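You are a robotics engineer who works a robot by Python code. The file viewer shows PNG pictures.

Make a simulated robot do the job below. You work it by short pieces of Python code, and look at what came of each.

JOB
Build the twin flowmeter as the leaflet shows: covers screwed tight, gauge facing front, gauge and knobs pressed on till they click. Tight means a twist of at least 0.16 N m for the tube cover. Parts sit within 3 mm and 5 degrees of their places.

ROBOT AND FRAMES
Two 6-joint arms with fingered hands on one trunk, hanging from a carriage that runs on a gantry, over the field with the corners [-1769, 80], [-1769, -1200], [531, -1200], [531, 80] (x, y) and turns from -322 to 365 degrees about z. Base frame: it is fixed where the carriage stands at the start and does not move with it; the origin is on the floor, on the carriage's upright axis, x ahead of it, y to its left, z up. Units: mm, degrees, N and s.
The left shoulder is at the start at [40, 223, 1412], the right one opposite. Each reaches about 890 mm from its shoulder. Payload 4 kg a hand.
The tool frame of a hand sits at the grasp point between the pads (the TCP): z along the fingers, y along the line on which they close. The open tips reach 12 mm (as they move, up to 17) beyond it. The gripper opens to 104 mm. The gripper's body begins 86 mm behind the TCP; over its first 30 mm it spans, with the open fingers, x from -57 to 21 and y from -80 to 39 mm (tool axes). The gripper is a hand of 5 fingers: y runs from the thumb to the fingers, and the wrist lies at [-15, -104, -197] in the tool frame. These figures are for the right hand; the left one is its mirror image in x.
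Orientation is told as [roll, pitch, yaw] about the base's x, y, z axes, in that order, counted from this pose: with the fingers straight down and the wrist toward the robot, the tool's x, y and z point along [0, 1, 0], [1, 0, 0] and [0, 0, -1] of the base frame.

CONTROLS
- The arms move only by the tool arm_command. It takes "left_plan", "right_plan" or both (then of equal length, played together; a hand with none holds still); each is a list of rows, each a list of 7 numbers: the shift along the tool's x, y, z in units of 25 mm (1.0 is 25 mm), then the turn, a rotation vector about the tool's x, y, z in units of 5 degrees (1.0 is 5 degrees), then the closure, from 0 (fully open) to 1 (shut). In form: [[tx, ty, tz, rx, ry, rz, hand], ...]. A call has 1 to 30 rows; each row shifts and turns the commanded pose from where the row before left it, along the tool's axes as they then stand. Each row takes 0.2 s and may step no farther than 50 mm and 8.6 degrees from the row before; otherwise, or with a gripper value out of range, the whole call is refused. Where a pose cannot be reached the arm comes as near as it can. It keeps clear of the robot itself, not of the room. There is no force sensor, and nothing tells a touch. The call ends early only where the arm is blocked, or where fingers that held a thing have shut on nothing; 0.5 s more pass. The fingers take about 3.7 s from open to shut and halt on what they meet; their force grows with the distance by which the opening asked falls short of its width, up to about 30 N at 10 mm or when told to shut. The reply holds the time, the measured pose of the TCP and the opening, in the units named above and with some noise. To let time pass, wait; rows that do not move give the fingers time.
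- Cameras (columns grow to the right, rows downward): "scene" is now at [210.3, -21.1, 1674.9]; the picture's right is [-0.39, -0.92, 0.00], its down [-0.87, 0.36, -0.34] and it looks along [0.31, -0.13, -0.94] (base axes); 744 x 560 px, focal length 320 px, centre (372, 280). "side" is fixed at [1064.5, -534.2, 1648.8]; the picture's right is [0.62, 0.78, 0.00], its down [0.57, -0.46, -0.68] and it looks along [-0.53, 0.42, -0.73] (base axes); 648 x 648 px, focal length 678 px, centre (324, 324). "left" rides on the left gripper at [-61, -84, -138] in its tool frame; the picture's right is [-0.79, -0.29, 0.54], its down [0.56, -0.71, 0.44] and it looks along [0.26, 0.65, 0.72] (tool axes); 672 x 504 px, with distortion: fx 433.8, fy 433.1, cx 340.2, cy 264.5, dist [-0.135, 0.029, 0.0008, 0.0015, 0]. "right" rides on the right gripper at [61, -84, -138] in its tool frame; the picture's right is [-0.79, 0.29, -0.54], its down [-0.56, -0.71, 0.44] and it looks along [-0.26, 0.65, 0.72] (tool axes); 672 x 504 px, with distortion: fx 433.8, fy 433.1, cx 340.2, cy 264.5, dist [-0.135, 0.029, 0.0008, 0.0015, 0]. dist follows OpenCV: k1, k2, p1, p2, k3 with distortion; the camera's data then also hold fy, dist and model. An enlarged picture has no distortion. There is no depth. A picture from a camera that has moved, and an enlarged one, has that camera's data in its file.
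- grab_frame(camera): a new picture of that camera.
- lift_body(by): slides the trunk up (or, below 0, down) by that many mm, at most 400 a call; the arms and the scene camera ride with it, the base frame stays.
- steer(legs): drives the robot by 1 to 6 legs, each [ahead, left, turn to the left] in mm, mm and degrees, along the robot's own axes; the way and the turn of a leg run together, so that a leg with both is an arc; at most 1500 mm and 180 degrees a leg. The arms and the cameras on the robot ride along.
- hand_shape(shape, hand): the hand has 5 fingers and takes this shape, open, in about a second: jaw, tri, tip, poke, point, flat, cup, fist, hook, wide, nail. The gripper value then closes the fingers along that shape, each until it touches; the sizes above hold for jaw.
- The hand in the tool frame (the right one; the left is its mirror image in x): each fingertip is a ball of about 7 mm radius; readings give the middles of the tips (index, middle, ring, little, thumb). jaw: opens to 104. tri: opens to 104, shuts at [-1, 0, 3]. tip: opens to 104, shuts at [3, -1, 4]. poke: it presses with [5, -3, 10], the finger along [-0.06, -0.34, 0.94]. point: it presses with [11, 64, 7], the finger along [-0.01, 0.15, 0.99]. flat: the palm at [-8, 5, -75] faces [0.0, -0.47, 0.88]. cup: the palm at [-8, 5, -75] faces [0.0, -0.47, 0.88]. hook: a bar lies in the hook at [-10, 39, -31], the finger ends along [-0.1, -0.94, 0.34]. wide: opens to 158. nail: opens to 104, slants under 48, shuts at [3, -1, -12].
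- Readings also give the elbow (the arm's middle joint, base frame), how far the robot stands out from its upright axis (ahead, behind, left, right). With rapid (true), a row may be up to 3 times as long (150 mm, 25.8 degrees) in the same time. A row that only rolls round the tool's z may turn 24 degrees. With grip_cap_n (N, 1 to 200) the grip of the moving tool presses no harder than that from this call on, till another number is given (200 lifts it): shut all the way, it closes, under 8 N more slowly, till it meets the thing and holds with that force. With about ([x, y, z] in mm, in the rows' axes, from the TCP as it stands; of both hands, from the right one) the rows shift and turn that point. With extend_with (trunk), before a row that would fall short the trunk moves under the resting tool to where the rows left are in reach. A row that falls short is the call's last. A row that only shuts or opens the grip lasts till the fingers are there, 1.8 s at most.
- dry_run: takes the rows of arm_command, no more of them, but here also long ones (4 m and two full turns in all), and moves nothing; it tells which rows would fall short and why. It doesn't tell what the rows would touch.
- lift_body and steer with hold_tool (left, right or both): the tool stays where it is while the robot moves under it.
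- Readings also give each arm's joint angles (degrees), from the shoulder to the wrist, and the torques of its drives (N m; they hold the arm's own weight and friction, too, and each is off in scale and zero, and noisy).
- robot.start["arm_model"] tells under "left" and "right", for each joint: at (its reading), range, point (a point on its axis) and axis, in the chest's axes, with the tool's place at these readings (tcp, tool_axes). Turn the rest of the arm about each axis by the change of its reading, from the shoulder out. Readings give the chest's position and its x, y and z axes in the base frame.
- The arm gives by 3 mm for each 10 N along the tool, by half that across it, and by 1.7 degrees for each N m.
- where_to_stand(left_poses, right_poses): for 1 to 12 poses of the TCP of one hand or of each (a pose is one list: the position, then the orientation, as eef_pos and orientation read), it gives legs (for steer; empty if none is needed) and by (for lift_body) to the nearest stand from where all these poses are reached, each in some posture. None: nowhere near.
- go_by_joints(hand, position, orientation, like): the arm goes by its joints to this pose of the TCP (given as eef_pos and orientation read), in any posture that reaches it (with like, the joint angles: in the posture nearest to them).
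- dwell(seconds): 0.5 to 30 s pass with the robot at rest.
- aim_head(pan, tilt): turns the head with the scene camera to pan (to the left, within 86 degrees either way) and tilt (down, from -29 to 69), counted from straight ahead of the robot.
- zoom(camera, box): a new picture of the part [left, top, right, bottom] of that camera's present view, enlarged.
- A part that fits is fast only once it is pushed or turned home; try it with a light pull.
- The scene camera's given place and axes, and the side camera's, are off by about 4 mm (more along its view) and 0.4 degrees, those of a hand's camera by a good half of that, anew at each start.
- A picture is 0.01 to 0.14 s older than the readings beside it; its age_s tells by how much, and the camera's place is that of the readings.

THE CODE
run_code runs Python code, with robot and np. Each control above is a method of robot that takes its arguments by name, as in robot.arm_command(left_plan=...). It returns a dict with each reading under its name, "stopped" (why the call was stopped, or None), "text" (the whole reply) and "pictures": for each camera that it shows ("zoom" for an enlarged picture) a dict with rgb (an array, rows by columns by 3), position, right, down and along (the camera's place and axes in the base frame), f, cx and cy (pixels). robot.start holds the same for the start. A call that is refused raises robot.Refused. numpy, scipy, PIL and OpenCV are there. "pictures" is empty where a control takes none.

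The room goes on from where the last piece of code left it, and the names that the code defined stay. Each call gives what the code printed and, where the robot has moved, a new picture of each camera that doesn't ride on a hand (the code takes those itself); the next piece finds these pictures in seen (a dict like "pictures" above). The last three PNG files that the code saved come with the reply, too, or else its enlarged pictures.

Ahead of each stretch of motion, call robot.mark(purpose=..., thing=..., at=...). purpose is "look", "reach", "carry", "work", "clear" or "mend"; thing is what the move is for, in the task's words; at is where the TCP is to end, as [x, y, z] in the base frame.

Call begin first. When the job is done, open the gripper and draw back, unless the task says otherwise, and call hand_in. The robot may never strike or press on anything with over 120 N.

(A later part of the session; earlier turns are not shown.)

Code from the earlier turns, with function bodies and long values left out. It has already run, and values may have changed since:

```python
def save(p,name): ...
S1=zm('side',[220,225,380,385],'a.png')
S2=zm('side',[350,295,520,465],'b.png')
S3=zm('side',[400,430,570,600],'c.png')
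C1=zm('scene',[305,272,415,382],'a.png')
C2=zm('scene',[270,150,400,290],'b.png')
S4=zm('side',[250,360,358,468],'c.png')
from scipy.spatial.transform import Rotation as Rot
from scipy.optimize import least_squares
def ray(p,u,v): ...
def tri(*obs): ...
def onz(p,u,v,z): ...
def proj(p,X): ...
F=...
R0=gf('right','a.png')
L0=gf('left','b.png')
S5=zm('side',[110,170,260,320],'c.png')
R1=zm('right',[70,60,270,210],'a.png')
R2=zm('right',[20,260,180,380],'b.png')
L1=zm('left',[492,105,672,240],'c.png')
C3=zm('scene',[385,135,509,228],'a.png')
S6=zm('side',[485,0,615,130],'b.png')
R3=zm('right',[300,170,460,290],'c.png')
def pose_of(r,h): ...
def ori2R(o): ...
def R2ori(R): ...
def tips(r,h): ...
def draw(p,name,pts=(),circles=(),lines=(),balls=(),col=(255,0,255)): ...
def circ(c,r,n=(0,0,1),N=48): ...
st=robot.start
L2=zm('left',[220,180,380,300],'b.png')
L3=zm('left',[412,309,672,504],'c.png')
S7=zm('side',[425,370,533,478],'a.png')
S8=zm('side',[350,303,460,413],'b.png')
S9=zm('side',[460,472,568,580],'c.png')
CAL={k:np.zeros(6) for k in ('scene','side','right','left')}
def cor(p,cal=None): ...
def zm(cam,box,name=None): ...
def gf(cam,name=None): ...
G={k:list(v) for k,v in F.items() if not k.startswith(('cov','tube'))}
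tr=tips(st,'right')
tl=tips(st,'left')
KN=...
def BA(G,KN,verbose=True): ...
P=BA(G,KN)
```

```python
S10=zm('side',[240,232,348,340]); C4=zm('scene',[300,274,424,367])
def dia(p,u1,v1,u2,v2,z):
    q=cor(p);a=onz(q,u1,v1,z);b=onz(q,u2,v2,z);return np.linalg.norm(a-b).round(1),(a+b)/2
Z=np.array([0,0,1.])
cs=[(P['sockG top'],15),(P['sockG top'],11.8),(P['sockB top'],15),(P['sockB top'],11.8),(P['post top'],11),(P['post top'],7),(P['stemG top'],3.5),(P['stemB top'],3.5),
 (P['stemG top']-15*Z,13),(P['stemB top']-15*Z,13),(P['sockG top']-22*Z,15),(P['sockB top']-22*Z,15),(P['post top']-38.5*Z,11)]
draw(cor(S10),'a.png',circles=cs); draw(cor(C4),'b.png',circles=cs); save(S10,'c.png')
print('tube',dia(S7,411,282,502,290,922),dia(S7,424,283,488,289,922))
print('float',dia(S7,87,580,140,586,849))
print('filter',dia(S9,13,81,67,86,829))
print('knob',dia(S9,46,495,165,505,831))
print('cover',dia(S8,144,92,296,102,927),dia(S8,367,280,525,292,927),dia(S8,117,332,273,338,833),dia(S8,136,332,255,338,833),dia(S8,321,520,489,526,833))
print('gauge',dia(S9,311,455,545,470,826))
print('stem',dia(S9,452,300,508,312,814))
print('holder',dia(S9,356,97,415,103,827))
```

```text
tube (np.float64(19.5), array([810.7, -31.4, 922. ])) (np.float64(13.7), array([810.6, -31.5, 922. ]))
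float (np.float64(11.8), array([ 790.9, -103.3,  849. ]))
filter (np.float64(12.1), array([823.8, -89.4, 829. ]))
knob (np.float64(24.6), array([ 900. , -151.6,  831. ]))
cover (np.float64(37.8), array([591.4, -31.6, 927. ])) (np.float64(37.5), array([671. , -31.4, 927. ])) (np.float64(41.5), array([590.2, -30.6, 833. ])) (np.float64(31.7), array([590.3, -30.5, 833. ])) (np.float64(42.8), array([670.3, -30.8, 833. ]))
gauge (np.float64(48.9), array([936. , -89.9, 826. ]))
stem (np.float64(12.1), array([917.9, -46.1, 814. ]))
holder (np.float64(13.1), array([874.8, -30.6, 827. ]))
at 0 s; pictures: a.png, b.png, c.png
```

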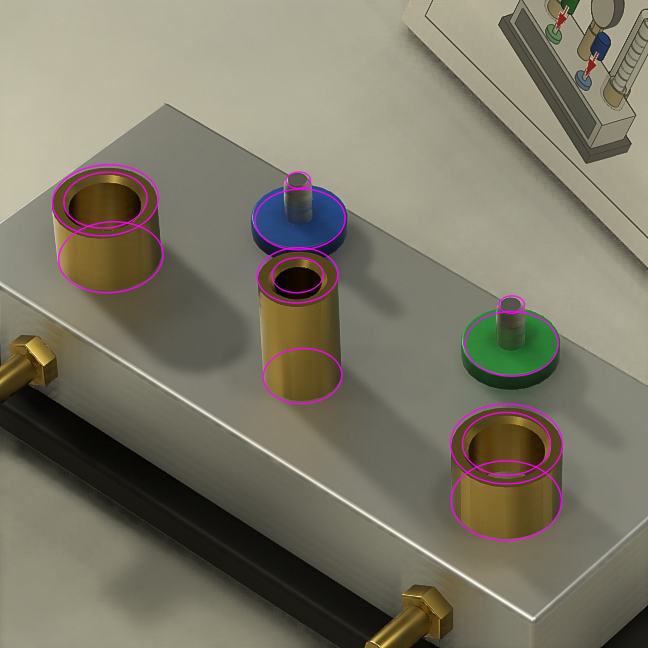

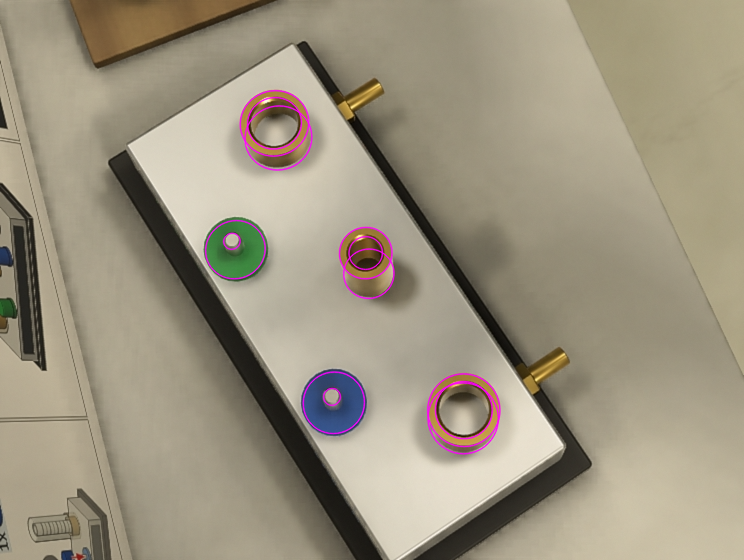

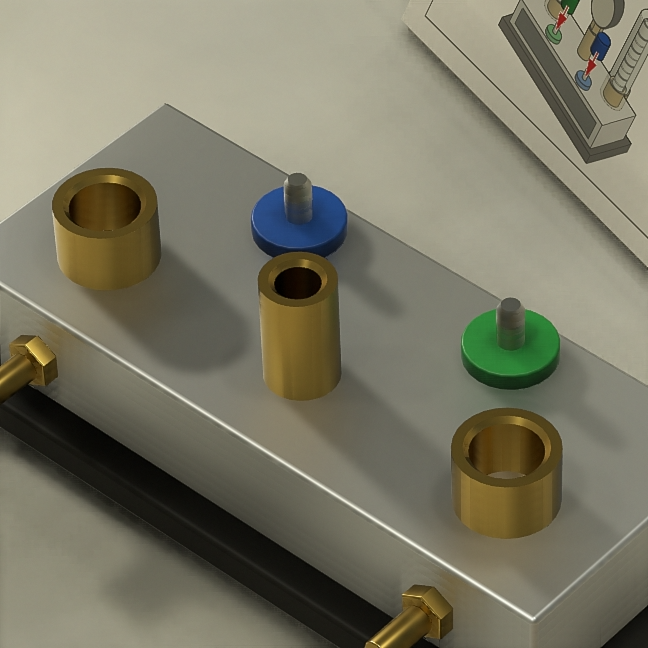

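```python
C0=gf('scene'); S0=gf('side')
C5=zm('scene',[255,130,379,223],'a.png'); S11=zm('side',[470,470,648,648],'b.png'); C6=zm('scene',[90,200,390,425],'c.png')
c0,s0,l0,r0=cor(C0),cor(S0),cor(L0),cor(R0)
print('leaf top far',tri((c0,199,223),(s0,557,214)))
print('leaf bot far',tri((c0,293,254),(s0,450,377)))
print('leaf bot near',tri((c0,329,399),(s0,308,236)))
print('tray',tri((l0,470,194),(r0,125,30),(s0,634,491)), tri((l0,615,85),(r0,267,137),(s0,492,628)))
print('shelf corner',tri((l0,306,121),(c0,167,122)))
```

```text
leaf top far (array([ 681.3,  190.9, 1066.7]), [0.2, 0.2])
leaf bot far (array([668.3,  44.5, 807.9]), [0.8, 0.8])
leaf bot near (array([247.7,  84.9, 802.4]), [0.5, 0.5])
tray (array([967. ,  74.2, 831.7]), [6.7, 1.7, 5.1]) (array([ 970. , -197.5,  828. ]), [5.1, 8.1, 4.9])
shelf corner (array([ 891.7,  174.9, 1147. ]), [1.2, 1.2])
at 0 s; pictures: a.png, b.png, c.png
```

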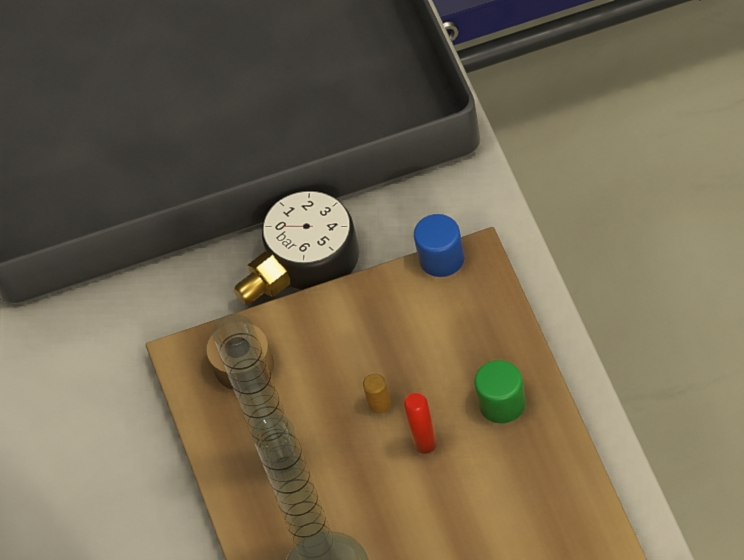

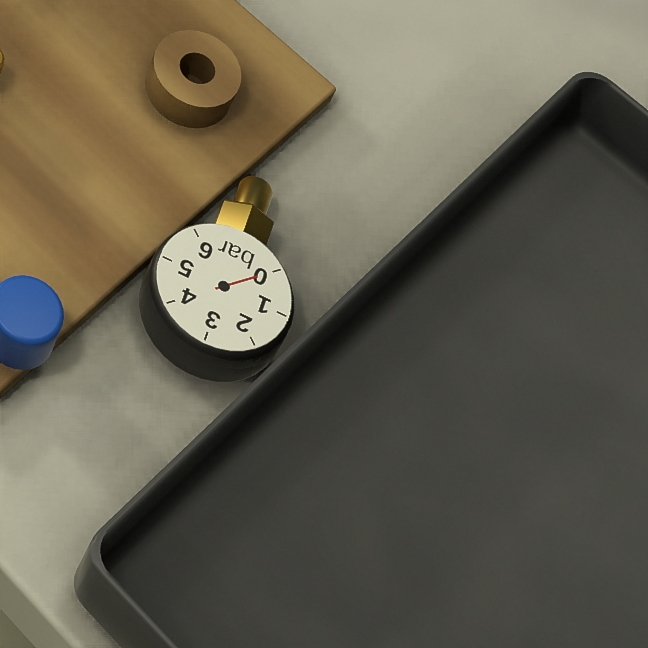

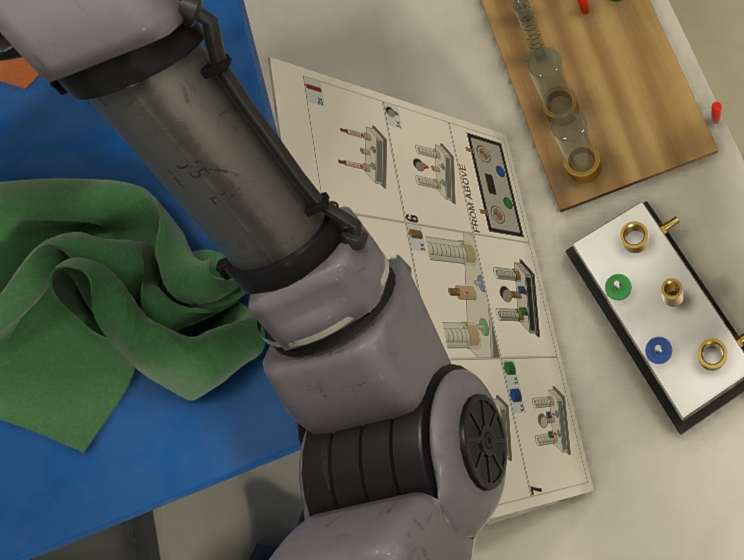

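```python
c5,s11=cor(C5),cor(S11)
for z in (828,832,836,840):
    print(z,onz(c5,0,264,z),onz(c5,460,112,z),onz(s11,104,533,z),onz(s11,570,80,z))
print('bottom',onz(c5,22,302,803),onz(c5,470,154,803))
print('table edge',onz(c5,480,125,803),onz(c5,682,560,803),onz(c0,497,495,803))
print('shelf',onz(c0,0,466,1147),onz(c0,210,380,1147),onz(s0,383,66,1147),onz(s0,648,205,1147))
print('gauge stem tip',tri((c5,242,293),(cor(L1),209,273),(cor(R1),349,160),(cor(S9),484,295)))
print('tick3',tri((c5,331,203),(cor(L1),301,132),(cor(R1),502,202),(cor(S9),401,541)))
print('tick0',tri((c5,269,226),(cor(L1),225,186),(cor(R1),435,152),(cor(S9),516,434)))
print('tick6',tri((c5,304,258),(cor(L1),284,202),(cor(R1),426,194),(cor(S9),383,372)))
print('ctr',tri((c5,306,226),(cor(L1),272,168),(cor(R1),459.5,185.5),(cor(S9),429,460)))
print('hex top edge',tri((cor(S9),476,323),(cor(L1),222,235),(cor(R1),382,154)),tri((cor(S9),476,323),(cor(L1),243,249),(cor(R1),376,179)),tri((cor(S9),430,319),(cor(L1),243,249),(cor(R1),376,179)))
AM=robot.start['arm_model']
def fk(h,q):
    m=AM[h];R=np.eye(3);t=np.zeros(3);pts=[]
    for i in range(7):
        p=np.array(m['point'][i]);a=np.array(m['axis'][i])
        pts.append(R@p+t)
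        if i==2: continue
        Ri=Rot.from_rotvec(a/np.linalg.norm(a)*np.radians(q[i]-m['at'][i])).as_matrix()
        t=t+R@(p-Ri@p);R=R@Ri
    return R@np.array(m['tcp'])+t,R@np.array(m['tool_axes']).T,np.array(pts)
for h in ('left','right'):
    print(fk(h,[0]*7))
```

```text
828 [974.5  70.2 828. ] [ 975.2 -191.6  828. ] [ 966.1 -186.8  828. ] [964.5  72.5 828. ]
832 [970.9  69.8 832. ] [ 971.6 -190.8  832. ] [ 966.6 -188.4  832. ] [965.   69.5 832. ]
836 [967.3  69.4 836. ] [ 968. -190.  836.] [ 967.1 -190.1  836. ] [965.5  66.6 836. ]
840 [963.7  68.9 840. ] [ 964.4 -189.2  840. ] [ 967.5 -191.8  840. ] [966.   63.6 840. ]
bottom [968.   68.6 803. ] [ 967.8 -191.7  803. ]
table edge [ 984.7 -203.9  803. ] [ 681.4 -203.3  803. ] [ -99.9 -206.2  803. ]
shelf [ 330.7  515.7 1147. ] [ 331.9  206.3 1147. ] [ 325.8  181.2 1147. ] [ 792.1  191.9 1147. ]
gauge stem tip (array([917.1, -43.8, 814. ]), [1.0, 1.2, 0.9, 0.5])
tick3 (array([ 943.9, -107.6,  826.4]), [1.9, 1.1, 0.8, 0.4])
tick0 (array([943.5, -70.7, 826.2]), [0.7, 1.3, 0.6, 0.3])
tick6 (array([916.9, -81.5, 825.8]), [0.5, 0.4, 0.6, 0.2])
ctr (array([936. , -89.1, 825.8]), [0.7, 0.3, 0.3, 0.2])
hex top edge (array([922. , -55.6, 824.3]), [0.3, 0.6, 0.6]) (array([917.8, -56.8, 815.8]), [5.9, 3.5, 2.6]) (array([913.9, -59.2, 817.3]), [0.3, 0.5, 0.7])
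(array([   4.7,  270.7, -873.4]), array([[-0. ,  0.8, -0.6],
       [ 1. ,  0. ,  0. ],
       [ 0. , -0.6, -0.8]]), array([[  40. ,  152.4,    0. ],
       [  40. ,  223. ,    0. ],
       [  40. ,  223. , -103.2],
       [  70.3,  223. , -344.2],
       [  40. ,  223. , -443. ],
       [  40. ,  285.7, -653.1],
       [  39.9,  285.7, -708. ]]))
(array([   4.8, -270.7, -873.3]), array([[ 0. ,  0.8, -0.6],
       [ 1. , -0. , -0. ],
       [-0. , -0.6, -0.8]]), array([[  40. , -152.3,    0. ],
       [  40. , -223. ,    0. ],
       [  40. , -223. , -103.2],
       [  70.3, -223. , -344.1],
       [  40. , -223. , -442.9],
       [  40.1, -285.7, -652.9],
       [  40. , -285.7, -707.9]]))
at 0 s; pictures: none, as the robot has not moved
```

```python
def _prep(h):
    m=AM[h];return dict(p=np.array(m['point']),a=np.array([np.array(a)/(np.linalg.norm(a) or 1) for a in m['axis']]),at=np.array(m['at']),tcp=np.array(m['tcp']),T=Rot.from_matrix(np.array(m['tool_axes']).T).as_matrix(),rng=np.array(m['range']))
KM={h:_prep(h) for h in AM}
JI=[0,1,3,4,5,6]
def rod(a,t):
    K=np.array([[0,-a[2],a[1]],[a[2],0,-a[0]],[-a[1],a[0],0]]);return np.eye(3)+np.sin(t)*K+(1-np.cos(t))*K@K
def fk(h,q):
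    m=KM[h];R=np.eye(3);t=np.zeros(3);pts=[];ax=[]
    for i in range(7):
        p=m['p'][i];pts.append(R@p+t);ax.append(R@m['a'][i])
        if i==2: continue
        Ri=rod(m['a'][i],np.radians(q[i]-m['at'][i]));t=t+R@(p-Ri@p);R=R@Ri
    return R@m['tcp']+t,R@m['T'],np.array(pts),np.array(ax)
def rvec(R):
    v=np.array([R[2,1]-R[1,2],R[0,2]-R[2,0],R[1,0]-R[0,1]])/2;s=np.linalg.norm(v);c=(np.trace(R)-1)/2
    if s<1e-6: return v if c>0 else Rot.from_matrix(R).as_rotvec()
    return v/s*np.arctan2(s,c)
def Rz(d): return rod(np.array([0,0,1.]),np.radians(d))
def ik(h,p,R,q0,stand,it=40):
    Rc=Rz(stand[3]);p=Rc.T@(np.array(p)-np.array(stand[:3]));R=Rc.T@R
    q=np.array(q0,float);rng=KM[h]['rng']
    for k in range(it):
        pp,RR,pts,ax=fk(h,q);e=np.r_[p-pp,200*rvec(R@RR.T)]
        if np.linalg.norm(e)<0.05: return q,True
        J=np.vstack([np.cross(ax[JI],pp-pts[JI]).T,200*ax[JI].T])
        dq=np.degrees(np.linalg.solve(J.T@J+25*np.eye(6),J.T@e));mx=np.abs(dq).max()
        if mx>25:dq*=25/mx
        q[JI]+=dq;q=np.clip(q,rng[:,0],rng[:,1])
    return q,np.linalg.norm(e)<1
def margin(h,q):
    rng=KM[h]['rng'];return np.minimum(q-rng[:,0],rng[:,1]-q)[JI].min()
def ikall(h,p,R,stand,n=16):
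    rs=np.random.RandomState(0);out=[];rng=KM[h]['rng']
    for i in range(n):
        q0=np.array([rs.uniform(0,70),rs.uniform(0,70),0,rs.uniform(40,120),rs.uniform(-150,150),rs.choice([-70,70]),rs.uniform(-150,150)])
        q,ok=ik(h,p,R,q0,stand)
        if ok and not any(np.abs(q-o).max()<3 for o in out): out.append(q)
    return out
def armpts(h,q,stand):
    return fk(h,q)[2]@Rz(stand[3]).T+np.array(stand[:3])
TG={'tube':(810,-31,905),'sockG':(470,-53,945),'sockB':(323,-81,945),'covB hi':(323,-81,1075),'float2':(592,-200,834),'blue':(900,-152,825),'stemB':(350,-32,870),'post':(397,-67,900)}
import time;t0=time.time()
for stand in [(531,-600,1312,90),(430,-600,1312,90),(400,-500,1312,60)]:
    print(stand)
    for k,p in TG.items():
        s=''
        for yaw in (0,30,60,90,120,150,180):
            q,ok=ik('right',p,ori2R([0,0,yaw]),[20,30,0,90,20,-70,0],stand)
            s+=f' {yaw}:{margin("right",q):4.0f}' if ok else f' {yaw}:  --'
        q,ok=ik('right',p,ori2R([0,0,90]),[20,30,0,90,20,-70,0],stand)
        print(f'{k:8s}',s,q)
print(time.time()-t0)
print(ikall('right',*pose_of(st,'right'),(0,0,1412.5,0)))
```

```text
(531, -600, 1312, 90)
tube      0:  12 30:  12 60:  16 90:  24 120:  31 150:  21 180:   8 [ 17.7   1.4   0.   98.3   1.4 -79.1   0.2]
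sockG     0:  -- 30:  -- 60:  -- 90:  -- 120:  -- 150:  -- 180:  -- [ 16.5 -23.    0.   92.7 -60.5 -70.9  -2.5]
sockB     0:  -- 30:  -- 60:  -- 90:  -- 120:  -- 150:  -- 180:  -- [   9.7  -23.     0.    86.1 -103.3  -63.5    4.2]
covB hi   0:  -- 30:  -- 60:  -- 90:  -- 120:  -- 150:  -- 180:  -- [  21.   -23.     0.    86.1 -119.5  -76.8    2.8]
float2    0:  -- 30:  -- 60:  -- 90:  -- 120:  -- 150:  -- 180:   2 [-12.5 -23.    0.  113.3 -38.5 -56.9 -22.3]
blue      0:  20 30:  25 60:  33 90:  35 120:  38 150:  37 180:  15 [ -7.4  21.2   0.  108.9  16.8 -63.5   7.5]
stemB     0:  -- 30:  -- 60:  -- 90:  -- 120:  -- 150:  -- 180:  -- [ 18.7 -23.    0.   65.5 -66.7 -60.   23.6]
post      0:  -- 30:  -- 60:  -- 90:  -- 120:  -- 150:  -- 180:  -- [ 11.  -23.    0.   86.4 -72.5 -62.9   3.9]
(430, -600, 1312, 90)
tube      0:  17 30:  26 60:  32 90:  40 120:  36 150:  24 180:   9 [ 17.4  18.4   0.   95.3  17.9 -75.5   1.7]
sockG     0:  -- 30:  -- 60:  -- 90:  -- 120:  -- 150:   0 180:   5 [ 16.9 -23.    0.   96.8 -40.7 -75.1  -4.8]
sockB     0:  -- 30:  -- 60:  -- 90:  -- 120:  -- 150:  -- 180:  -- [ 11.4 -23.    0.   96.3 -87.3 -64.5  -6.9]
covB hi   0:  -- 30:  -- 60:  -- 90:  -- 120:  -- 150:  -- 180:  -- [  23.2  -23.     0.    95.1 -110.8  -75.    -7.5]
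float2    0:  -- 30:  -- 60:  -- 90:  -- 120:   9 150:  19 180:   6 [-12.6 -23.    0.  116.7 -19.2 -65.1 -13.2]
blue      0:  22 30:  37 60:  43 90:  43 120:  50 150:  37 180:  14 [ -9.2  39.3   0.  100.8  33.5 -52.6   8.6]
stemB     0:  -- 30:  -- 60:  -- 90:  -- 120:  -- 150:  -- 180:  -- [ 17.2 -23.    0.   73.8 -53.1 -59.8  13.7]
post      0:  -- 30:  -- 60:  -- 90:  -- 120:  -- 150:  -- 180:  -- [ 11.4 -23.    0.   91.6 -52.5 -65.4  -1.5]
(400, -500, 1312, 60)
tube      0:  -- 30:  -- 60:   2 90:   9 120:  16 150:  16 180:  -- [ 27.8 -13.8   0.   84.1   3.8 -79.  -26.8]
sockG     0:  -- 30:  -- 60:  -- 90:  -- 120:  -- 150:  -- 180:  -- [ -22.4  -23.     0.   122.6 -164.    76.5   97.9]
sockB     0:  -- 30:  -- 60:  -- 90:  -- 120:  -- 150:  -- 180:  -- [ -66.   -23.     0.   133.  -155.9   81.4  -18.7]
covB hi   0:  -- 30:  -- 60:  -- 90:  -- 120:  -- 150:  -- 180:  -- [ -66.   -23.     0.   144.  -164.   115.    17.4]
float2    0:  -- 30:  -- 60:  -- 90:  -- 120:  -- 150:  -- 180:  -- [-14.  -23.    0.  122.  -25.8 -73.5 -61.5]
blue      0:  11 30:  14 60:  21 90:  29 120:  30 150:  16 180:  10 [ 14.9   6.4   0.   90.3  24.8 -72.9 -30.3]
stemB     0:  -- 30:  -- 60:  -- 90:  -- 120:  -- 150:  -- 180:  -- [ -32.4  -23.     0.   109.3 -164.    54.    98.6]
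post      0:  -- 30:  -- 60:  -- 90:  -- 120:  -- 150:  -- 180:  -- [ -39.4  -23.     0.   121.9 -164.    67.1   77.4]
0.848076581954956
[array([  22.7,    2.4,    0. ,  121.7,    2.5, -107.4,    1.3])]
at 0 s; pictures: none, as the robot has not moved
```

```python
def az(d): return np.array([np.cos(np.radians(d)),np.sin(np.radians(d)),0])
BAZ=np.degrees(np.arctan2(*(P['sockG top']-P['sockB top'])[[1,0]])); print('base az',BAZ)
Gp=np.array([az(23),az(113),Z]).T            # gauge frame lying: l,s,n
Gf=np.array([az(BAZ),-Z,az(BAZ+90)]).T
def gtool(phi,a,sign=1):
    f=np.radians(phi);u=np.array([np.cos(f),np.sin(f),0]);w=np.array([-np.sin(f),np.cos(f),0])
    z=-Z*np.cos(np.radians(a))+w*np.sin(np.radians(a));y=sign*u
    return np.array([np.cross(y,z),y,z]).T
res=[]
for hd in (75,90,105,120):
  for x in (120,180,240,300,360,420):
    for y in (-700,-620,-540):
      for z in (1212,1292,1372):
        stand=(x,y,z,hd);ms=[]
        for k,p in TG.items():
            q,ok=ik('right',p,ori2R([0,0,90]),[20,30,0,90,20,-70,0],stand)
            ms.append(margin('right',q) if ok else -1)
            if not ok: break
        if min(ms)>0:
            q,ok=ik('right',(936,-89,818),Gp@gtool(39,40),[20,50,0,60,20,-40,0],stand)
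            res.append((min(ms),stand,np.array(ms),margin('right',q) if ok else -1))
res.sort(key=lambda r:-r[0])
for r_ in res[:25]: print(round(r_[0],1),*r_[1:3],round(r_[3]))
```

```text
base az 10.861330684905553
14.4 (360, -700, 1372, 120) [37.7 37.8 15.8 14.4 34.6 20.1 23.5 27.3] -1
14.3 (300, -700, 1372, 120) [39.5 38.9 24.4 14.3 25.6 30.4 30.7 36.8] -1
9.6 (240, -700, 1292, 105) [54.5 29.  12.8  9.6 29.9 50.8 20.5 26.1] -1
6.6 (420, -700, 1372, 120) [42.5 30.8  9.2  6.6 34.3 19.7 17.5 19.4] -1
3.2 (240, -620, 1372, 105) [63.  34.1  7.1  3.2 31.4 50.1 17.1 22.5] -1
3.2 (300, -700, 1372, 105) [55.2 28.3  6.3  3.2 41.  51.7 14.4 17.4] -1
2.5 (240, -620, 1292, 105) [46.5 24.1  4.5  2.5 16.2 28.9 15.9 22.4] -1
2.5 (300, -700, 1292, 105) [57.2 27.9  4.2  2.5 27.1 48.7 13.1 16.5] -1
at 0 s; pictures: none, as the robot has not moved
```

```python
for stand in [(200,-620,1412,90),(200,-620,1330,90),(240,-620,1412,100),(280,-660,1412,110),(300,-640,1380,110)]:
    print(stand)
    for k,p in TG.items():
        s=''
        for yaw in (-30,0,30,60,90,120,150,180,210,240):
            q,ok=ik('right',p,ori2R([0,0,yaw]),[20,30,0,90,20,-70,0],stand)
            s+=f' {yaw}:{margin("right",q):3.0f}' if ok else f' {yaw}: --'
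        q,ok=ik('right',p,ori2R([0,0,90]),[20,30,0,90,20,-70,0],stand)
        print(f'{k:8s}',s,q)
```

```text
(200, -620, 1412, 90)
tube      -30: -- 0: -- 30: 23 60: 34 90: -- 120: -- 150: -- 180: -- 210: -- 240: -- [ 60.6  32.5   0.    2.   51.1 -38.4 -58.8]
sockG     -30: 11 0: 11 30: 12 60: 16 90: 23 120: 31 150: 29 180: 15 210: 15 240: -- [ 14.8  -0.1   0.   91.   -0.1 -68.8  -0. ]
sockB     -30: -- 0: -- 30: -- 60: -- 90: -- 120:  8 150: 15 180: 14 210:  5 240:  6 [ 10.4 -23.    0.   91.3 -23.4 -64.6  -0.6]
covB hi   -30: -- 0: -- 30: -- 60: -- 90: -- 120:  3 150:  8 180: -- 210: -- 240: -- [ 18.8 -23.    0.  105.1 -28.5 -85.   -7.6]
float2    -30: 17 0: 25 30: 28 60: 34 90: 44 120: 52 150: 44 180: 23 210:  9 240:  5 [-10.9  20.5   0.   95.2  18.8 -47.1   2.5]
blue      -30: -- 0: -- 30: -- 60: -- 90: -- 120: -- 150: -- 180: -- 210: -- 240: -- [ 38.7  40.4   0.   12.1  75.7 -46.9 -71.2]
stemB     -30: -- 0: -- 30:  3 60:  5 90:  9 120: 15 150: 20 180: 21 210: -- 240: -- [ 18.1 -14.4   0.   69.  -17.7 -50.9   6.6]
post      -30:  7 0:  5 30:  5 60:  7 90: 12 120: 20 150: 25 180: 21 210: 18 240: -- [ 11.6 -10.7   0.   85.6 -11.1 -60.3   0.9]
(200, -620, 1330, 90)
tube      -30: -- 0: 25 30: 49 60: 56 90: 47 120: -- 150: -- 180: -- 210: -- 240: -- [ 37.3  37.5   0.   49.3  45.2 -59.1 -27.6]
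sockG     -30: -- 0: 10 30: 10 60: 14 90: 23 120: 28 150: 19 180:  5 210: -- 240: -- [ 18.9  -0.1   0.  101.1  -0.1 -83.   -0. ]
sockB     -30: -- 0: -- 30: -- 60: -- 90: -- 120:  5 150: 13 180:  3 210: -- 240: -- [ 14.7 -23.    0.  101.1 -26.3 -77.6  -5.3]
covB hi   -30: -- 0: -- 30: -- 60: -- 90: -- 120:  2 150: -- 180: -- 210: -- 240: -- [ 28.1 -23.    0.  109.2 -32.4 -97.3 -10.3]
float2    -30:  4 0: 20 30: 29 60: 36 90: 34 120: 37 150: 41 180: 18 210: -- 240: -- [-13.5  27.5   0.  110.3  20.2 -58.1  10.9]
blue      -30: -- 0: 37 30: 52 60: 53 90: 30 120: -- 150: -- 180: -- 210: -- 240: -- [ 31.4  46.8   0.   31.6  69.4 -50.8 -53.3]
stemB     -30: -- 0:  1 30: -- 60:  1 90:  6 120: 13 150: 19 180: 19 210: -- 240: -- [ 18.7 -17.1   0.   83.3 -17.9 -65.3   2.1]
post      -30:  2 0:  2 30:  1 60:  4 90: 10 120: 19 150: 22 180:  9 210: -- 240: -- [ 14.3 -12.8   0.   97.5 -12.2 -74.6  -1.7]
(240, -620, 1412, 100)
tube      -30: -- 0: 34 30: 54 60: 60 90: 54 120: -- 150: -- 180: -- 210: -- 240: -- [ 15.2  44.9   0.   56.4  54.9 -45.2 -18.7]
sockG     -30:  2 0: 15 30: 17 60: 21 90: 30 120: 39 150: 34 180: 17 210:  2 240: -- [  6.6   6.5   0.  100.   -0.4 -70.2  11.4]
sockB     -30:  1 0:  0 30: -- 60: -- 90:  3 120: 12 150: 21 180: 16 210:  2 240: -- [  6.6 -19.7   0.   97.  -25.1 -66.6   8. ]
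covB hi   -30: -- 0: -- 30: -- 60: -- 90: -- 120:  9 150:  9 180: -- 210: -- 240: -- [ 15.8 -23.    0.  110.7 -29.5 -87.2  -0.5]
float2    -30: 10 0: 26 30: 32 60: 38 90: 43 120: 43 150: 51 180: 35 210: 13 240:  0 [-23.4  25.1   0.  101.3  10.1 -41.6  22.1]
blue      -30: -- 0: 35 30: 48 60: 50 90: 20 120: -- 150: -- 180: -- 210: -- 240: -- [ 19.6  49.3   0.   21.8  90.9 -40.7 -66.2]
stemB     -30: -- 0:  8 30:  7 60:  9 90: 13 120: 20 150: 26 180: 28 210: -- 240: -- [ 12.6 -10.1   0.   77.  -19.  -53.8  15.2]
post      -30:  8 0:  9 30:  9 60: 11 90: 17 120: 26 150: 32 180: 22 210:  9 240:  5 [  5.6  -6.1   0.   92.9 -12.7 -62.   10.9]
(280, -660, 1412, 110)
tube      -30: -- 0: 40 30: 53 60: 64 90: 60 120: 30 150: -- 180: -- 210: -- 240: -- [  0.2  53.1   0.   62.4  58.9 -37.2  -4.2]
sockG     -30:  0 0: 11 30: 25 60: 29 90: 37 120: 44 150: 42 180: 24 210:  7 240: -- [  4.5  14.5   0.   99.6   0.7 -69.5  23.3]
sockB     -30: -- 0:  8 30:  6 60:  7 90: 12 120: 21 150: 29 180: 22 210:  7 240: -- [  9.1 -11.2   0.   95.  -23.5 -69.   19.8]
covB hi   -30: -- 0: -- 30:  3 60:  3 90:  9 120: 20 150: 15 180:  7 210: -- 240: -- [ 18.1 -14.3   0.  109.  -25.5 -90.3  11.4]
float2    -30:  6 0: 21 30: 36 60: 42 90: 38 120: 37 150: 43 180: 46 210: 22 240:  4 [-28.   28.3   0.  100.9   2.4 -39.9  39.4]
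blue      -30: -- 0: 44 30: 54 60: 49 90: 42 120: -- 150: -- 180: -- 210: -- 240: -- [ -8.7  55.5   0.   44.2 101.2 -28.2 -46.2]
stemB     -30: -- 0: 14 30: 14 60: 16 90: 20 120: 27 150: 33 180: 34 210: -- 240: -- [ 14.2  -3.1   0.   74.8 -18.2 -54.8  25.7]
post      -30:  7 0: 16 30: 16 60: 18 90: 24 120: 33 150: 40 180: 28 210: 13 240:  8 [  5.9   1.1   0.   91.5 -12.3 -62.8  22.4]
(300, -640, 1380, 110)
tube      -30: 22 0: 28 30: 44 60: 55 90: 52 120: 61 150: -- 180: -- 210: -- 240: -- [-14.5  60.8   0.   78.2  54.3 -33.8  15.4]
sockG     -30: -- 0:  5 30: 19 60: 25 90: 34 120: 35 150: 38 180: 22 210:  3 240: -- [  3.9  11.3   0.  107.3  -2.3 -76.6  22.6]
sockB     -30: -- 0:  4 30:  2 60:  2 90:  6 120: 15 150: 25 180: 17 210:  2 240: -- [  8.7 -17.1   0.  100.6 -28.3 -73.2  16.5]
covB hi   -30: -- 0: -- 30: -- 60: -- 90:  2 120: 13 150:  8 180:  1 210: -- 240: -- [ 19.9 -21.2   0.  112.1 -32.3 -93.6   7.4]
float2    -30: -- 0: 15 30: 33 60: 36 90: 34 120: 31 150: 36 180: 47 210: 23 240:  2 [-32.3  28.2   0.  110.3  -0.4 -45.5  42.4]
blue      -30: 31 0: 44 30: 41 60: 33 90: 34 120: 37 150: -- 180: -- 210: -- 240: -- [-32.   63.4   0.   68.4  91.2 -14.2 -16.7]
stemB     -30: -- 0: 11 30: 10 60: 12 90: 16 120: 23 150: 30 180: 29 210: 17 240: -- [ 12.1  -7.1   0.   83.3 -21.1 -61.   23.8]
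post      -30: -- 0: 10 30: 12 60: 14 90: 20 120: 29 150: 38 180: 24 210:  7 240: -- [  4.7  -3.3   0.   99.  -15.8 -68.8  20.3]
at 0 s; pictures: none, as the robot has not moved
```

```python
def arc(pose,leg,s):
    a,l,t=leg;th=np.radians(t)*s
    k=s*(np.sinc(th/2/np.pi));d=Rz(pose[2]+t*s/2)[:2,:2]@np.array([a,l])*k
    return np.array([pose[0]+d[0],pose[1]+d[1],pose[2]+t*s])
def leg_to(pose,goal):
    t=goal[2]-pose[2];d=np.array(goal[:2])-np.array(pose[:2])
    v=Rz(-(pose[2]+t/2))[:2,:2]@d/np.sinc(np.radians(t)/2/np.pi);return [float(v[0]),float(v[1]),float(t)]
mid=(40,-400,25);goal=(290,-650,110)
legs=[leg_to((0,0,0),mid),leg_to(mid,goal)];print(legs)
pose=np.zeros(3)
for lg in legs:
    for s in (0.25,.5,.75,1):
        q=arc(pose,lg,s);W=lambda v:(Rz(q[2])[:2,:2]@np.array(v)+q[:2]).round()
        print(q,'Lfing',W((665,245)),'Lelb',W((289,127)),'Rfing',W((580,-260)),'Relb',W((179,-470)))
    pose=arc(pose,lg,1)
print('cart',onz(c0,720,335,0),onz(c0,605,195,0),onz(c0,640,100,800),onz(c0,610,215,400))
stand=(290,-650,1412.5,110)
for yaw in (70,80,90):
    q1,ok=ik('right',(810,-31,1000),ori2R([0,0,yaw]),[20,30,0,90,20,-70,0],stand);print(q1,ok)
q0=np.array(st['right_joint angles'])
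for s in np.linspace(0,1,9):
    q=q0+(q1-q0)*s;p,R,pts,_=fk('right',q);print((Rz(110)@p+stand[:3]).round(),armpts('right',q,stand)[[3,5]].round().tolist())
```

```text
[[-47.90310510641167, -402.3602211930196, 25.0], [-148.55169744585817, -358.63552268733554, 85.0]]
[  -6.5 -101.     6.2] Lfing [628. 215.] Lelb [267.  57.] Rfing [ 598. -296.] Relb [ 223. -549.]
[  -1.9 -202.2   12.5] Lfing [594. 181.] Lelb [253. -16.] Rfing [ 621. -330.] Relb [ 275. -622.]
[  13.6 -302.2   18.8] Lfing [565. 144.] Lelb [246. -89.] Rfing [ 646. -362.] Relb [ 334. -690.]
[  40. -400.   25.] Lfing [539. 103.] Lelb [ 248. -163.] Rfing [ 676. -391.] Relb [ 401. -750.]
[  61.9 -494.    46.2] Lfing [345. 156.] Lelb [ 170. -197.] Rfing [ 651. -255.] Relb [ 525. -690.]
[ 116.4 -573.6   67.5] Lfing [145. 135.] Lelb [ 110. -258.] Rfing [ 579. -137.] Relb [ 619. -588.]
[ 196.  -628.1   88.8] Lfing [-34.  42.] Lelb [  75. -336.] Rfing [469. -54.] Relb [ 670. -459.]
[ 290. -650.  110.] Lfing [-168. -109.] Lelb [  72. -422.] Rfing [336. -16.] Relb [ 670. -321.]
cart [ -207.5 -1814.      0. ] [  737.4 -1786.9     0. ] [  775.1 -1310.7   800. ] [  514.  -1320.8   400. ]
[-22.   70.6   0.   86.9  38.4 -40.9  57.4] True
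[-25.4  74.2   0.   85.7  47.5 -32.5  45.5] True
[-25.9  76.4   0.   83.9  61.9 -27.7  26.3] True
[ 377.  -75. 1144.] [[614.0, -341.0, 1158.0], [427.0, -168.0, 1341.0]]
[ 325. -117. 1156.] [[650.0, -363.0, 1163.0], [465.0, -170.0, 1322.0]]
[ 310. -133. 1214.] [[684.0, -384.0, 1174.0], [510.0, -164.0, 1308.0]]
[ 344.  -95. 1280.] [[714.0, -402.0, 1191.0], [560.0, -153.0, 1294.0]]
[ 430.  -15. 1304.] [[741.0, -417.0, 1213.0], [614.0, -139.0, 1278.0]]
[ 547.   59. 1262.] [[764.0, -427.0, 1238.0], [670.0, -127.0, 1257.0]]
[ 667.   84. 1170.] [[782.0, -433.0, 1267.0], [726.0, -122.0, 1235.0]]
[ 760.   46. 1071.] [[795.0, -434.0, 1297.0], [779.0, -125.0, 1214.0]]
[ 810.  -31. 1000.] [[803.0, -429.0, 1326.0], [825.0, -135.0, 1197.0]]
at 0 s; pictures: none, as the robot has not moved
```

```python
TG.update({'tube1':(750,-31,905),'cov1':(590,-31,910),'filter':(824,-90,824),'green':(800,-150,825)})
for stand in [(275,-675,1412,108),(280,-670,1412,110)]:
    print(stand)
    for k,p in TG.items():
        s=''
        for yaw in (-30,0,30,60,90,120,150,180,210,240):
            q,ok=ik('right',p,ori2R([0,0,yaw]),[20,30,0,90,20,-70,0],stand)
            s+=f' {yaw}:{margin("right",q):3.0f}' if ok else f' {yaw}: --'
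        q,ok=ik('right',p,ori2R([0,0,70]),[20,30,0,90,20,-70,0],stand)
        print(f'{k:8s}',s,q)
goal=(280,-670,110)
pw=np.array([810,-31,1020.]);pl=Rz(-110)@(pw-[280,-670,0]);print(pl)
q1,ok=ik('right',pl,ori2R([0,0,75-110]),[20,30,0,90,20,-70,0],(0,0,1412.5,0));print(q1,ok)
for s in np.linspace(0,1,9):
    q=q0+(q1-q0)*s;p,R,pts,_=fk('right',q);print((p+[0,0,1412]).round())
import inspect
print([m for m in dir(robot) if not m.startswith('_')])
print(robot.dry_run(right_plan=[[0,0,0,0,0,0,0]])['text'])
```

```text
(275, -675, 1412, 108)
tube      -30: -- 0: 24 30: 49 60: 57 90: 52 120: -- 150: -- 180: -- 210: -- 240: -- [  9.2  45.    0.   58.9  31.5 -42.   23.6]
sockG     -30:  4 0: 14 30: 24 60: 28 90: 36 120: 45 150: 39 180: 23 210:  8 240: -- [ 11.3   6.9   0.   90.8 -16.  -72.8  39.2]
sockB     -30:  5 0:  8 30:  6 60:  7 90: 12 120: 20 150: 28 180: 22 210:  9 240:  4 [ 14.4 -14.9   0.   84.5 -38.5 -70.5  41.7]
covB hi   -30: -- 0: -- 30:  3 60:  3 90:  9 120: 19 150: 15 180:  6 210: -- 240: -- [ 22.3 -18.6   0.   98.6 -40.1 -88.8  29.5]
float2    -30:  8 0: 22 30: 35 60: 41 90: 43 120: 43 150: 50 180: 41 210: 18 240:  4 [-20.   20.8   0.   97.1 -10.2 -51.   54.5]
blue      -30: -- 0: 32 30: 47 60: 49 90: 30 120: -- 150: -- 180: -- 210: -- 240: -- [ -6.5  49.1   0.   50.2  54.2 -23.    8.8]
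stemB     -30: -- 0: -- 30: 13 60: 15 90: 19 120: 26 150: 31 180: 33 210: -- 240: -- [ 20.4  -6.8   0.   63.  -34.4 -57.3  50.9]
post      -30: 14 0: 16 30: 15 60: 18 90: 23 120: 31 150: 38 180: 27 210: 15 240: -- [ 11.8  -3.9   0.   81.7 -28.3 -65.2  43.3]
tube1     -30: -- 0: 38 30: 49 60: 62 90: 65 120: 48 150: -- 180: -- 210: -- 240: -- [  6.2  40.9   0.   68.8  21.9 -47.3  33.2]
cov1      -30: 19 0: 24 30: 37 60: 44 90: 52 120: 59 150: 44 180: -- 210: -- 240: -- [  9.   23.2   0.   81.5  -0.  -61.4  40.3]
filter    -30: -- 0: 19 30: 44 60: 50 90: 43 120: -- 150: -- 180: -- 210: -- 240: -- [  3.3  41.4   0.   51.6  33.1 -29.4  20.8]
green     -30: 33 0: 42 30: 59 60: 51 90: 51 120: 49 150: -- 180: -- 210: -- 240: -- [-15.7  43.7   0.   70.3  21.2 -28.9  43.8]
(280, -670, 1412, 110)
tube      -30: -- 0: 34 30: 54 60: 61 90: 57 120: -- 150: -- 180: -- 210: -- 240: -- [  2.2  48.2   0.   63.2  32.5 -40.7  29.8]
sockG     -30:  2 0: 12 30: 25 60: 29 90: 38 120: 46 150: 41 180: 24 210:  7 240:  3 [  8.8   8.7   0.   93.6 -15.2 -74.   41.4]
sockB     -30:  2 0:  9 30:  7 60:  8 90: 13 120: 21 150: 30 180: 22 210:  8 240:  0 [ 12.8 -13.9   0.   86.9 -38.2 -71.7  42.6]
covB hi   -30: -- 0: -- 30:  4 60:  4 90: 10 120: 20 150: 16 180:  7 210: -- 240: -- [ 21.1 -17.4   0.  100.9 -39.9 -90.1  30.2]
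float2    -30:  7 0: 21 30: 36 60: 42 90: 40 120: 39 150: 45 180: 45 210: 21 240:  4 [-23.1  22.    0.   98.6 -11.2 -50.9  58.6]
blue      -30: -- 0: 40 30: 51 60: 52 90: 38 120: -- 150: -- 180: -- 210: -- 240: -- [-13.6  50.7   0.   53.9  52.4 -20.   16.8]
stemB     -30: -- 0:  1 30: 14 60: 16 90: 20 120: 27 150: 33 180: 35 210: -- 240: -- [ 18.4  -5.7   0.   66.2 -33.7 -58.8  51.6]
post      -30: 10 0: 17 30: 16 60: 19 90: 25 120: 33 150: 40 180: 28 210: 14 240: -- [  9.8  -2.7   0.   84.3 -27.8 -66.4  44.7]
tube1     -30: -- 0: 35 30: 47 60: 64 90: 66 120: 54 150: -- 180: -- 210: -- 240: -- [  0.3  44.    0.   72.4  22.7 -46.3  38.7]
cov1      -30: 16 0: 22 30: 35 60: 46 90: 54 120: 61 150: 46 180: 26 210: -- 240: -- [  5.3  25.6   0.   84.6   0.9 -62.   43.8]
filter    -30: -- 0: 30 30: 49 60: 54 90: 49 120: -- 150: -- 180: -- 210: -- 240: -- [ -3.   43.4   0.   55.6  32.1 -28.1  27.6]
green     -30: 30 0: 41 30: 54 60: 46 90: 45 120: 53 150: -- 180: -- 210: -- 240: -- [-21.1  45.4   0.   72.2  18.2 -26.9  51.5]
[ 419.2 -716.6 1020. ]
[-15.9  70.9   0.   83.   47.4 -41.2  42.8] True
[ 510. -279. 1143.]
[ 504. -215. 1166.]
[ 505. -196. 1232.]
[ 533. -248. 1304.]
[ 575. -363. 1330.]
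[ 597. -504. 1288.]
[ 575. -624. 1197.]
[ 508. -697. 1095.]
[ 419. -717. 1020.]
['Refused', 'start']
every row is in reach
right fingertips at the last pose, as now bent (base frame): [[568.0, -268.0, 1140.0], [569.0, -289.0, 1139.0], [569.0, -310.0, 1143.0], [565.0, -334.0, 1161.0], [451.0, -279.0, 1141.0]]
at 0 s; pictures: scene, side
```

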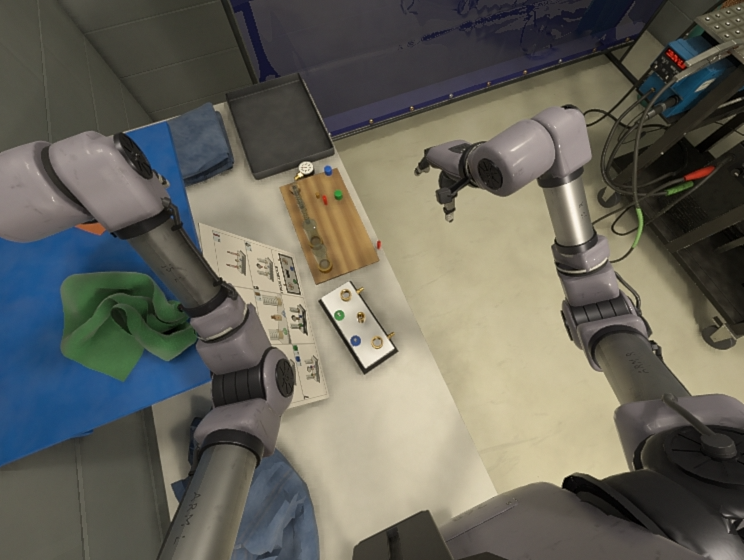

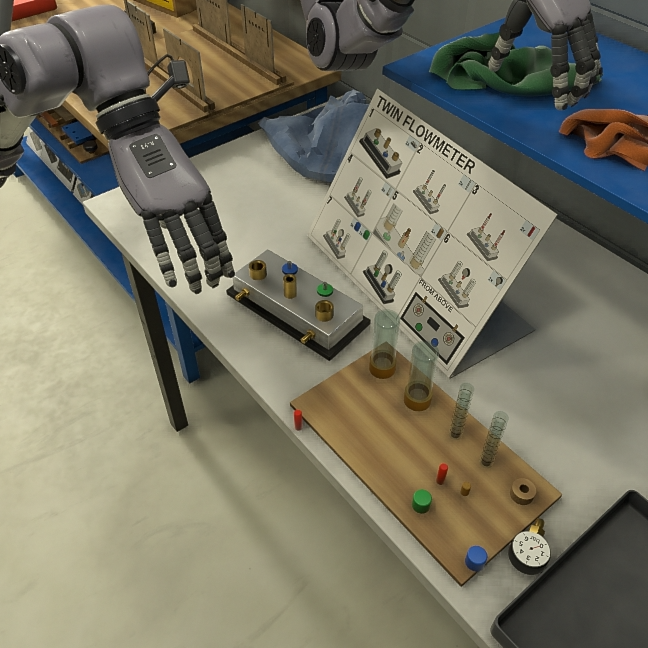

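```python
LAST=[st]
def rep(r,h='right'):
    LAST.append(r)
    print('t',r.get('clock'),'stop',r['stopped'],'| pos',r[h+'_eef_pos'],'ori',r[h+'_orientation'],'w',r[h+'_gripper_width'])
    print('  tips',r[h+'_fingertips']);print('  q',r[h+'_joint angles'],'tau',r[h+'_joint torques'],'chest',r['chest position'],r['robot x, y, heading'])
    return r
robot.mark(purpose='reach',thing='flow tube',at=[810,-31,905])
r=rep(robot.hand_shape(shape='tri',hand='right'))
r=rep(robot.go_by_joints(hand='right',position=[float(v) for v in pl],orientation=[0,0,-35],like=[float(v) for v in q1]))
if not r['stopped']:
    legs=[leg_to((0,0,0),mid),leg_to(mid,goal)]
    r=rep(robot.steer(legs=legs)); print(r['text'])
```

```text
t 0.9 stop None | pos [510.3, -279.2, 1143.4] ori [0.0, 0.1, 0.1] w 103.7
  tips [[11.3, 57.4, 2.6], [-10.2, 59.2, 3.5], [-26.4, -7.2, -50.1], [-41.8, -10.3, -54.5], [0.2, -59.2, 1.8]]
  q [22.7, 32.9, 0.0, 114.7, -148.0, 96.6, -166.8] tau [14.52, 6.48, -0.25, 4.1, 0.4, -0.63, -0.01] chest [-0.1, 0.5, 1412.7] [0.6, 0.8, 0.0]
t 5.5 stop None | pos [418.7, -717.6, 1020.6] ori [-0.2, 0.0, -35.1] w 103.7
  tips [[11.3, 57.4, 2.6], [-10.2, 59.2, 3.5], [-25.7, -7.5, -54.6], [-41.3, -10.4, -61.5], [-1.2, -60.1, 1.8]]
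  q [-15.8, 70.8, 0.0, 83.0, 47.2, -41.5, 42.9] tau [7.74, 17.69, -0.14, 1.31, -1.21, 0.49, 0.03] chest [-0.1, 0.5, 1412.7] [0.6, 0.8, 0.0]
t 11.8 stop None | pos [808.9, -39.3, 1019.1] ori [0.0, 0.1, 74.9] w 103.7
  tips [[11.3, 57.4, 2.6], [-10.2, 59.2, 3.5], [-25.7, -7.5, -54.6], [-41.3, -10.4, -61.5], [-1.2, -60.1, 1.8]]
  q [-15.9, 71.0, 0.0, 83.0, 47.8, -41.2, 42.6] tau [7.27, 18.49, 0.04, 1.58, -1.18, 0.63, 0.06] chest [279.1, -676.2, 1411.9] [278.5, -677.8, 109.9]
clock: 11.8
left_eef_pos: [-96.8, -179.1, 1229.0]
left_orientation: [0.0, 0.0, 109.8]
left_gripper_width: 103.8
left_shape: jaw
left_fingertips: [[-11.8, 58.1, 2.3], [9.4, 59.2, 4.0], [30.4, 59.0, 0.2], [55.7, 54.8, -18.0], [-0.7, -59.6, 1.6]]
left_joint angles: [43.6, -16.1, 0.0, 101.3, -16.6, -107.4, -3.2]
left_joint torques: [18.13, -3.67, 1.07, 5.24, -0.58, 0.82, 0.18]
left_elbow: [59.8, -447.9, 1195.2]
right_eef_pos: [808.9, -39.3, 1019.1]
right_orientation: [0.0, 0.1, 74.9]
right_gripper_width: 103.7
right_shape: tri
right_fingertips: [[11.3, 57.4, 2.6], [-10.2, 59.2, 3.5], [-25.7, -7.5, -54.6], [-41.3, -10.4, -61.5], [-1.2, -60.1, 1.8]]
right_joint angles: [-15.9, 71.0, 0.0, 83.0, 47.8, -41.2, 42.6]
right_joint torques: [7.27, 18.49, 0.04, 1.58, -1.18, 0.63, 0.06]
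right_elbow: [782.0, -453.9, 1294.4]
trunk travel left (down, up): [-585.0, 215.0]
robot x, y, heading: [278.5, -677.8, 109.9]
stands out: [671.0, 94.0, 292.0, 781.0]
chest position: [279.1, -676.2, 1411.9]
chest axes: [[-0.3399, 0.9405, -0.0001], [-0.9405, -0.3399, 0.0001], [0.0, 0.0001, 1.0]]
head pan, tilt: [-22.7, 70.1]
cut short: leg 2
at 12 s; pictures: scene, side
```

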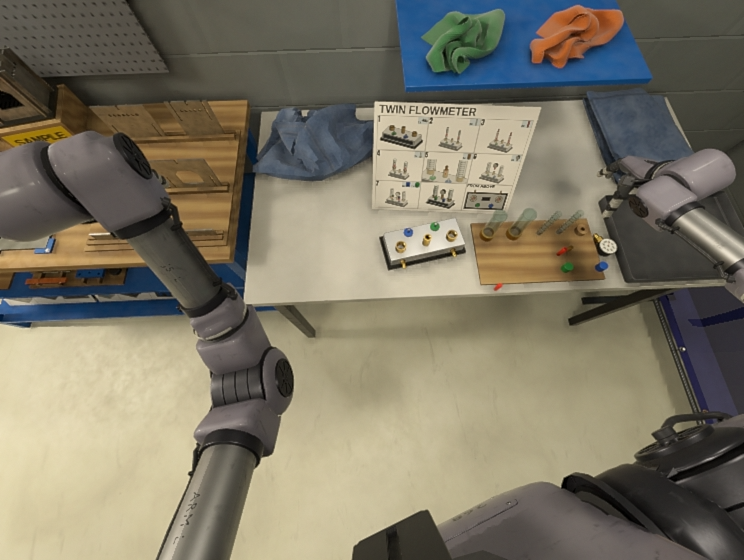

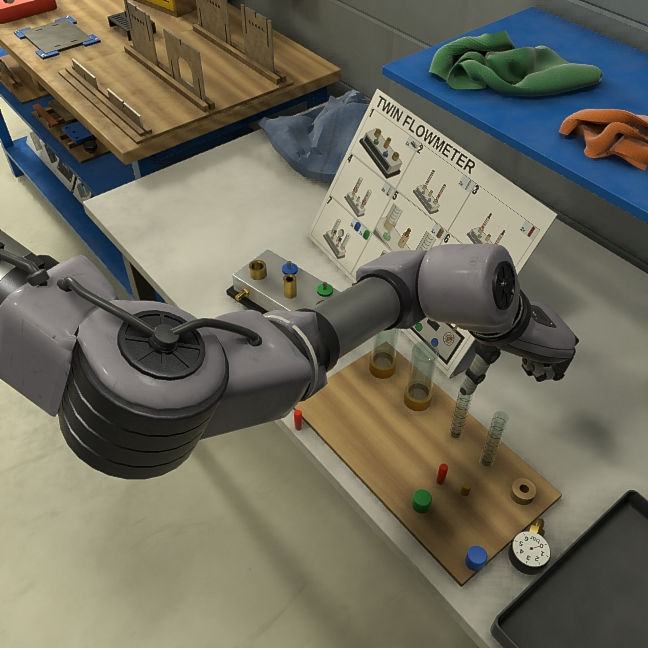

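```python
def zat(cam,X,half,name=None):
    """zoom of camera cam around world point X, half-width in mm"""
    p=cor(gf(cam));u=proj(p,X)[0];d=(np.array(X)-p['position'])@p['along'];H,W=p['rgb'].shape[:2]
    w=max(half*p['f']/d,W/12/1.5);h=w*H/W
    w=min(w,W/2);h=min(h,H/2)
    cx=np.clip(u[0],w,W-w);cy=np.clip(u[1],h,H-h)
    return zm(cam,[cx-w,cy-h,cx+w,cy+h],name)
R4=gf('right')
PT=[P[k] for k in P]
draw(cor(R4),'a.png',pts=[P[k] for k in ('tube1','tube2','float1 top','filter top')],balls=[(t,7) for t in tips(LAST[-1],'right')])
C7=zat('scene',P['post top']-30*Z,150);draw(cor(C7),'b.png',pts=PT)
C8=zat('scene',(830,-90,850),170);draw(cor(C8),'c.png',pts=PT)
```

```text
at 12 s; pictures: a.png, b.png, c.png
```

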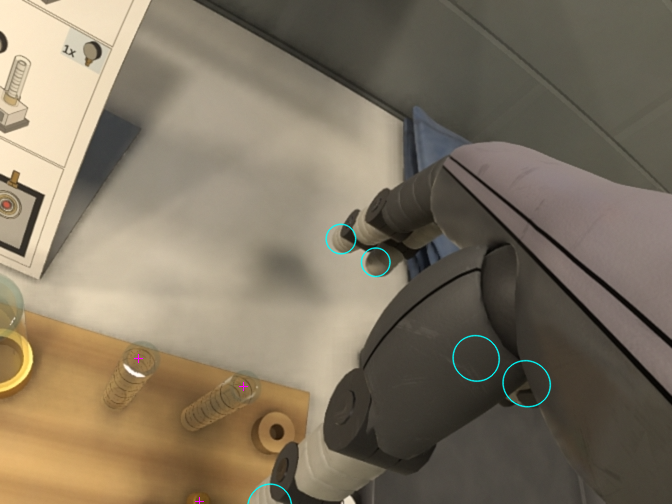

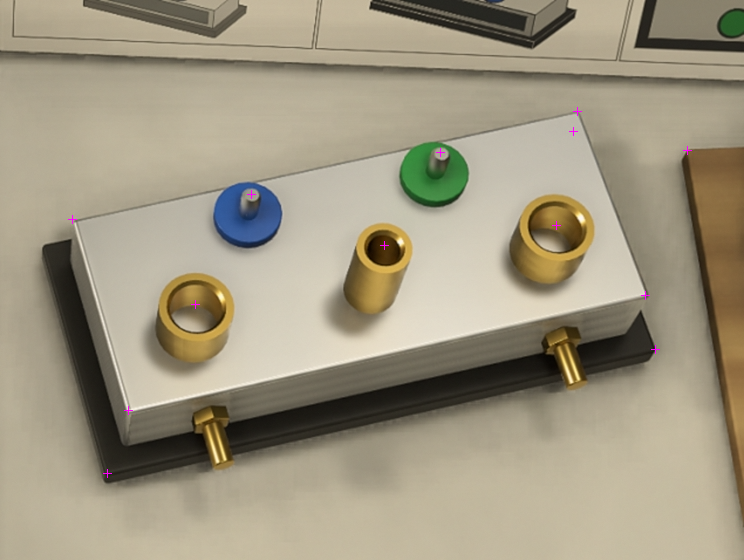

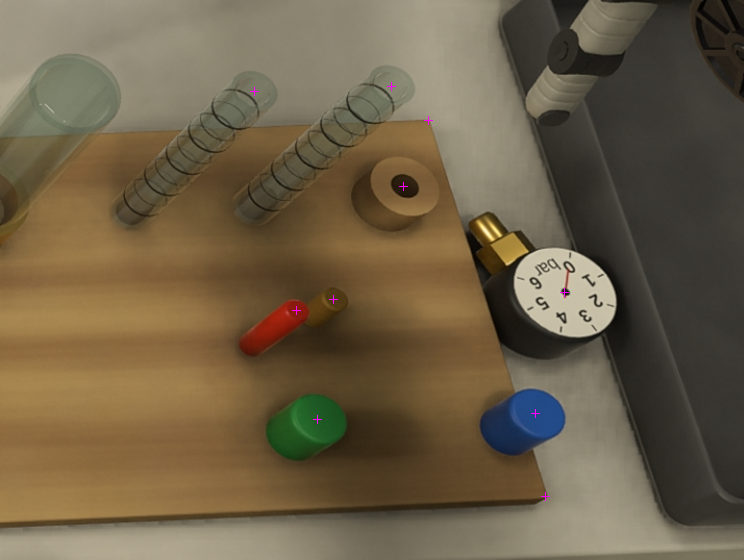

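```python
R5=zm('right',[90,325,330,504],'a.png')
draw(cor(R5),'b.png',circles=[(P['tube1'],9.75),(P['tube2'],9.75),(P['tube1']-110*Z,9.75),(P['tube2']-110*Z,9.75),(P['holder'],6.5)],pts=[P['board c2'],P['holder']])
print(proj(cor(R5),[P['tube1'],P['tube2'],P['holder'],P['board c2']]))
```

```text
[[167.3  90.9]
 [443.6 158.4]
 [523.8 275.8]
 [610.  171.7]]
at 12 s; pictures: a.png, b.png
```

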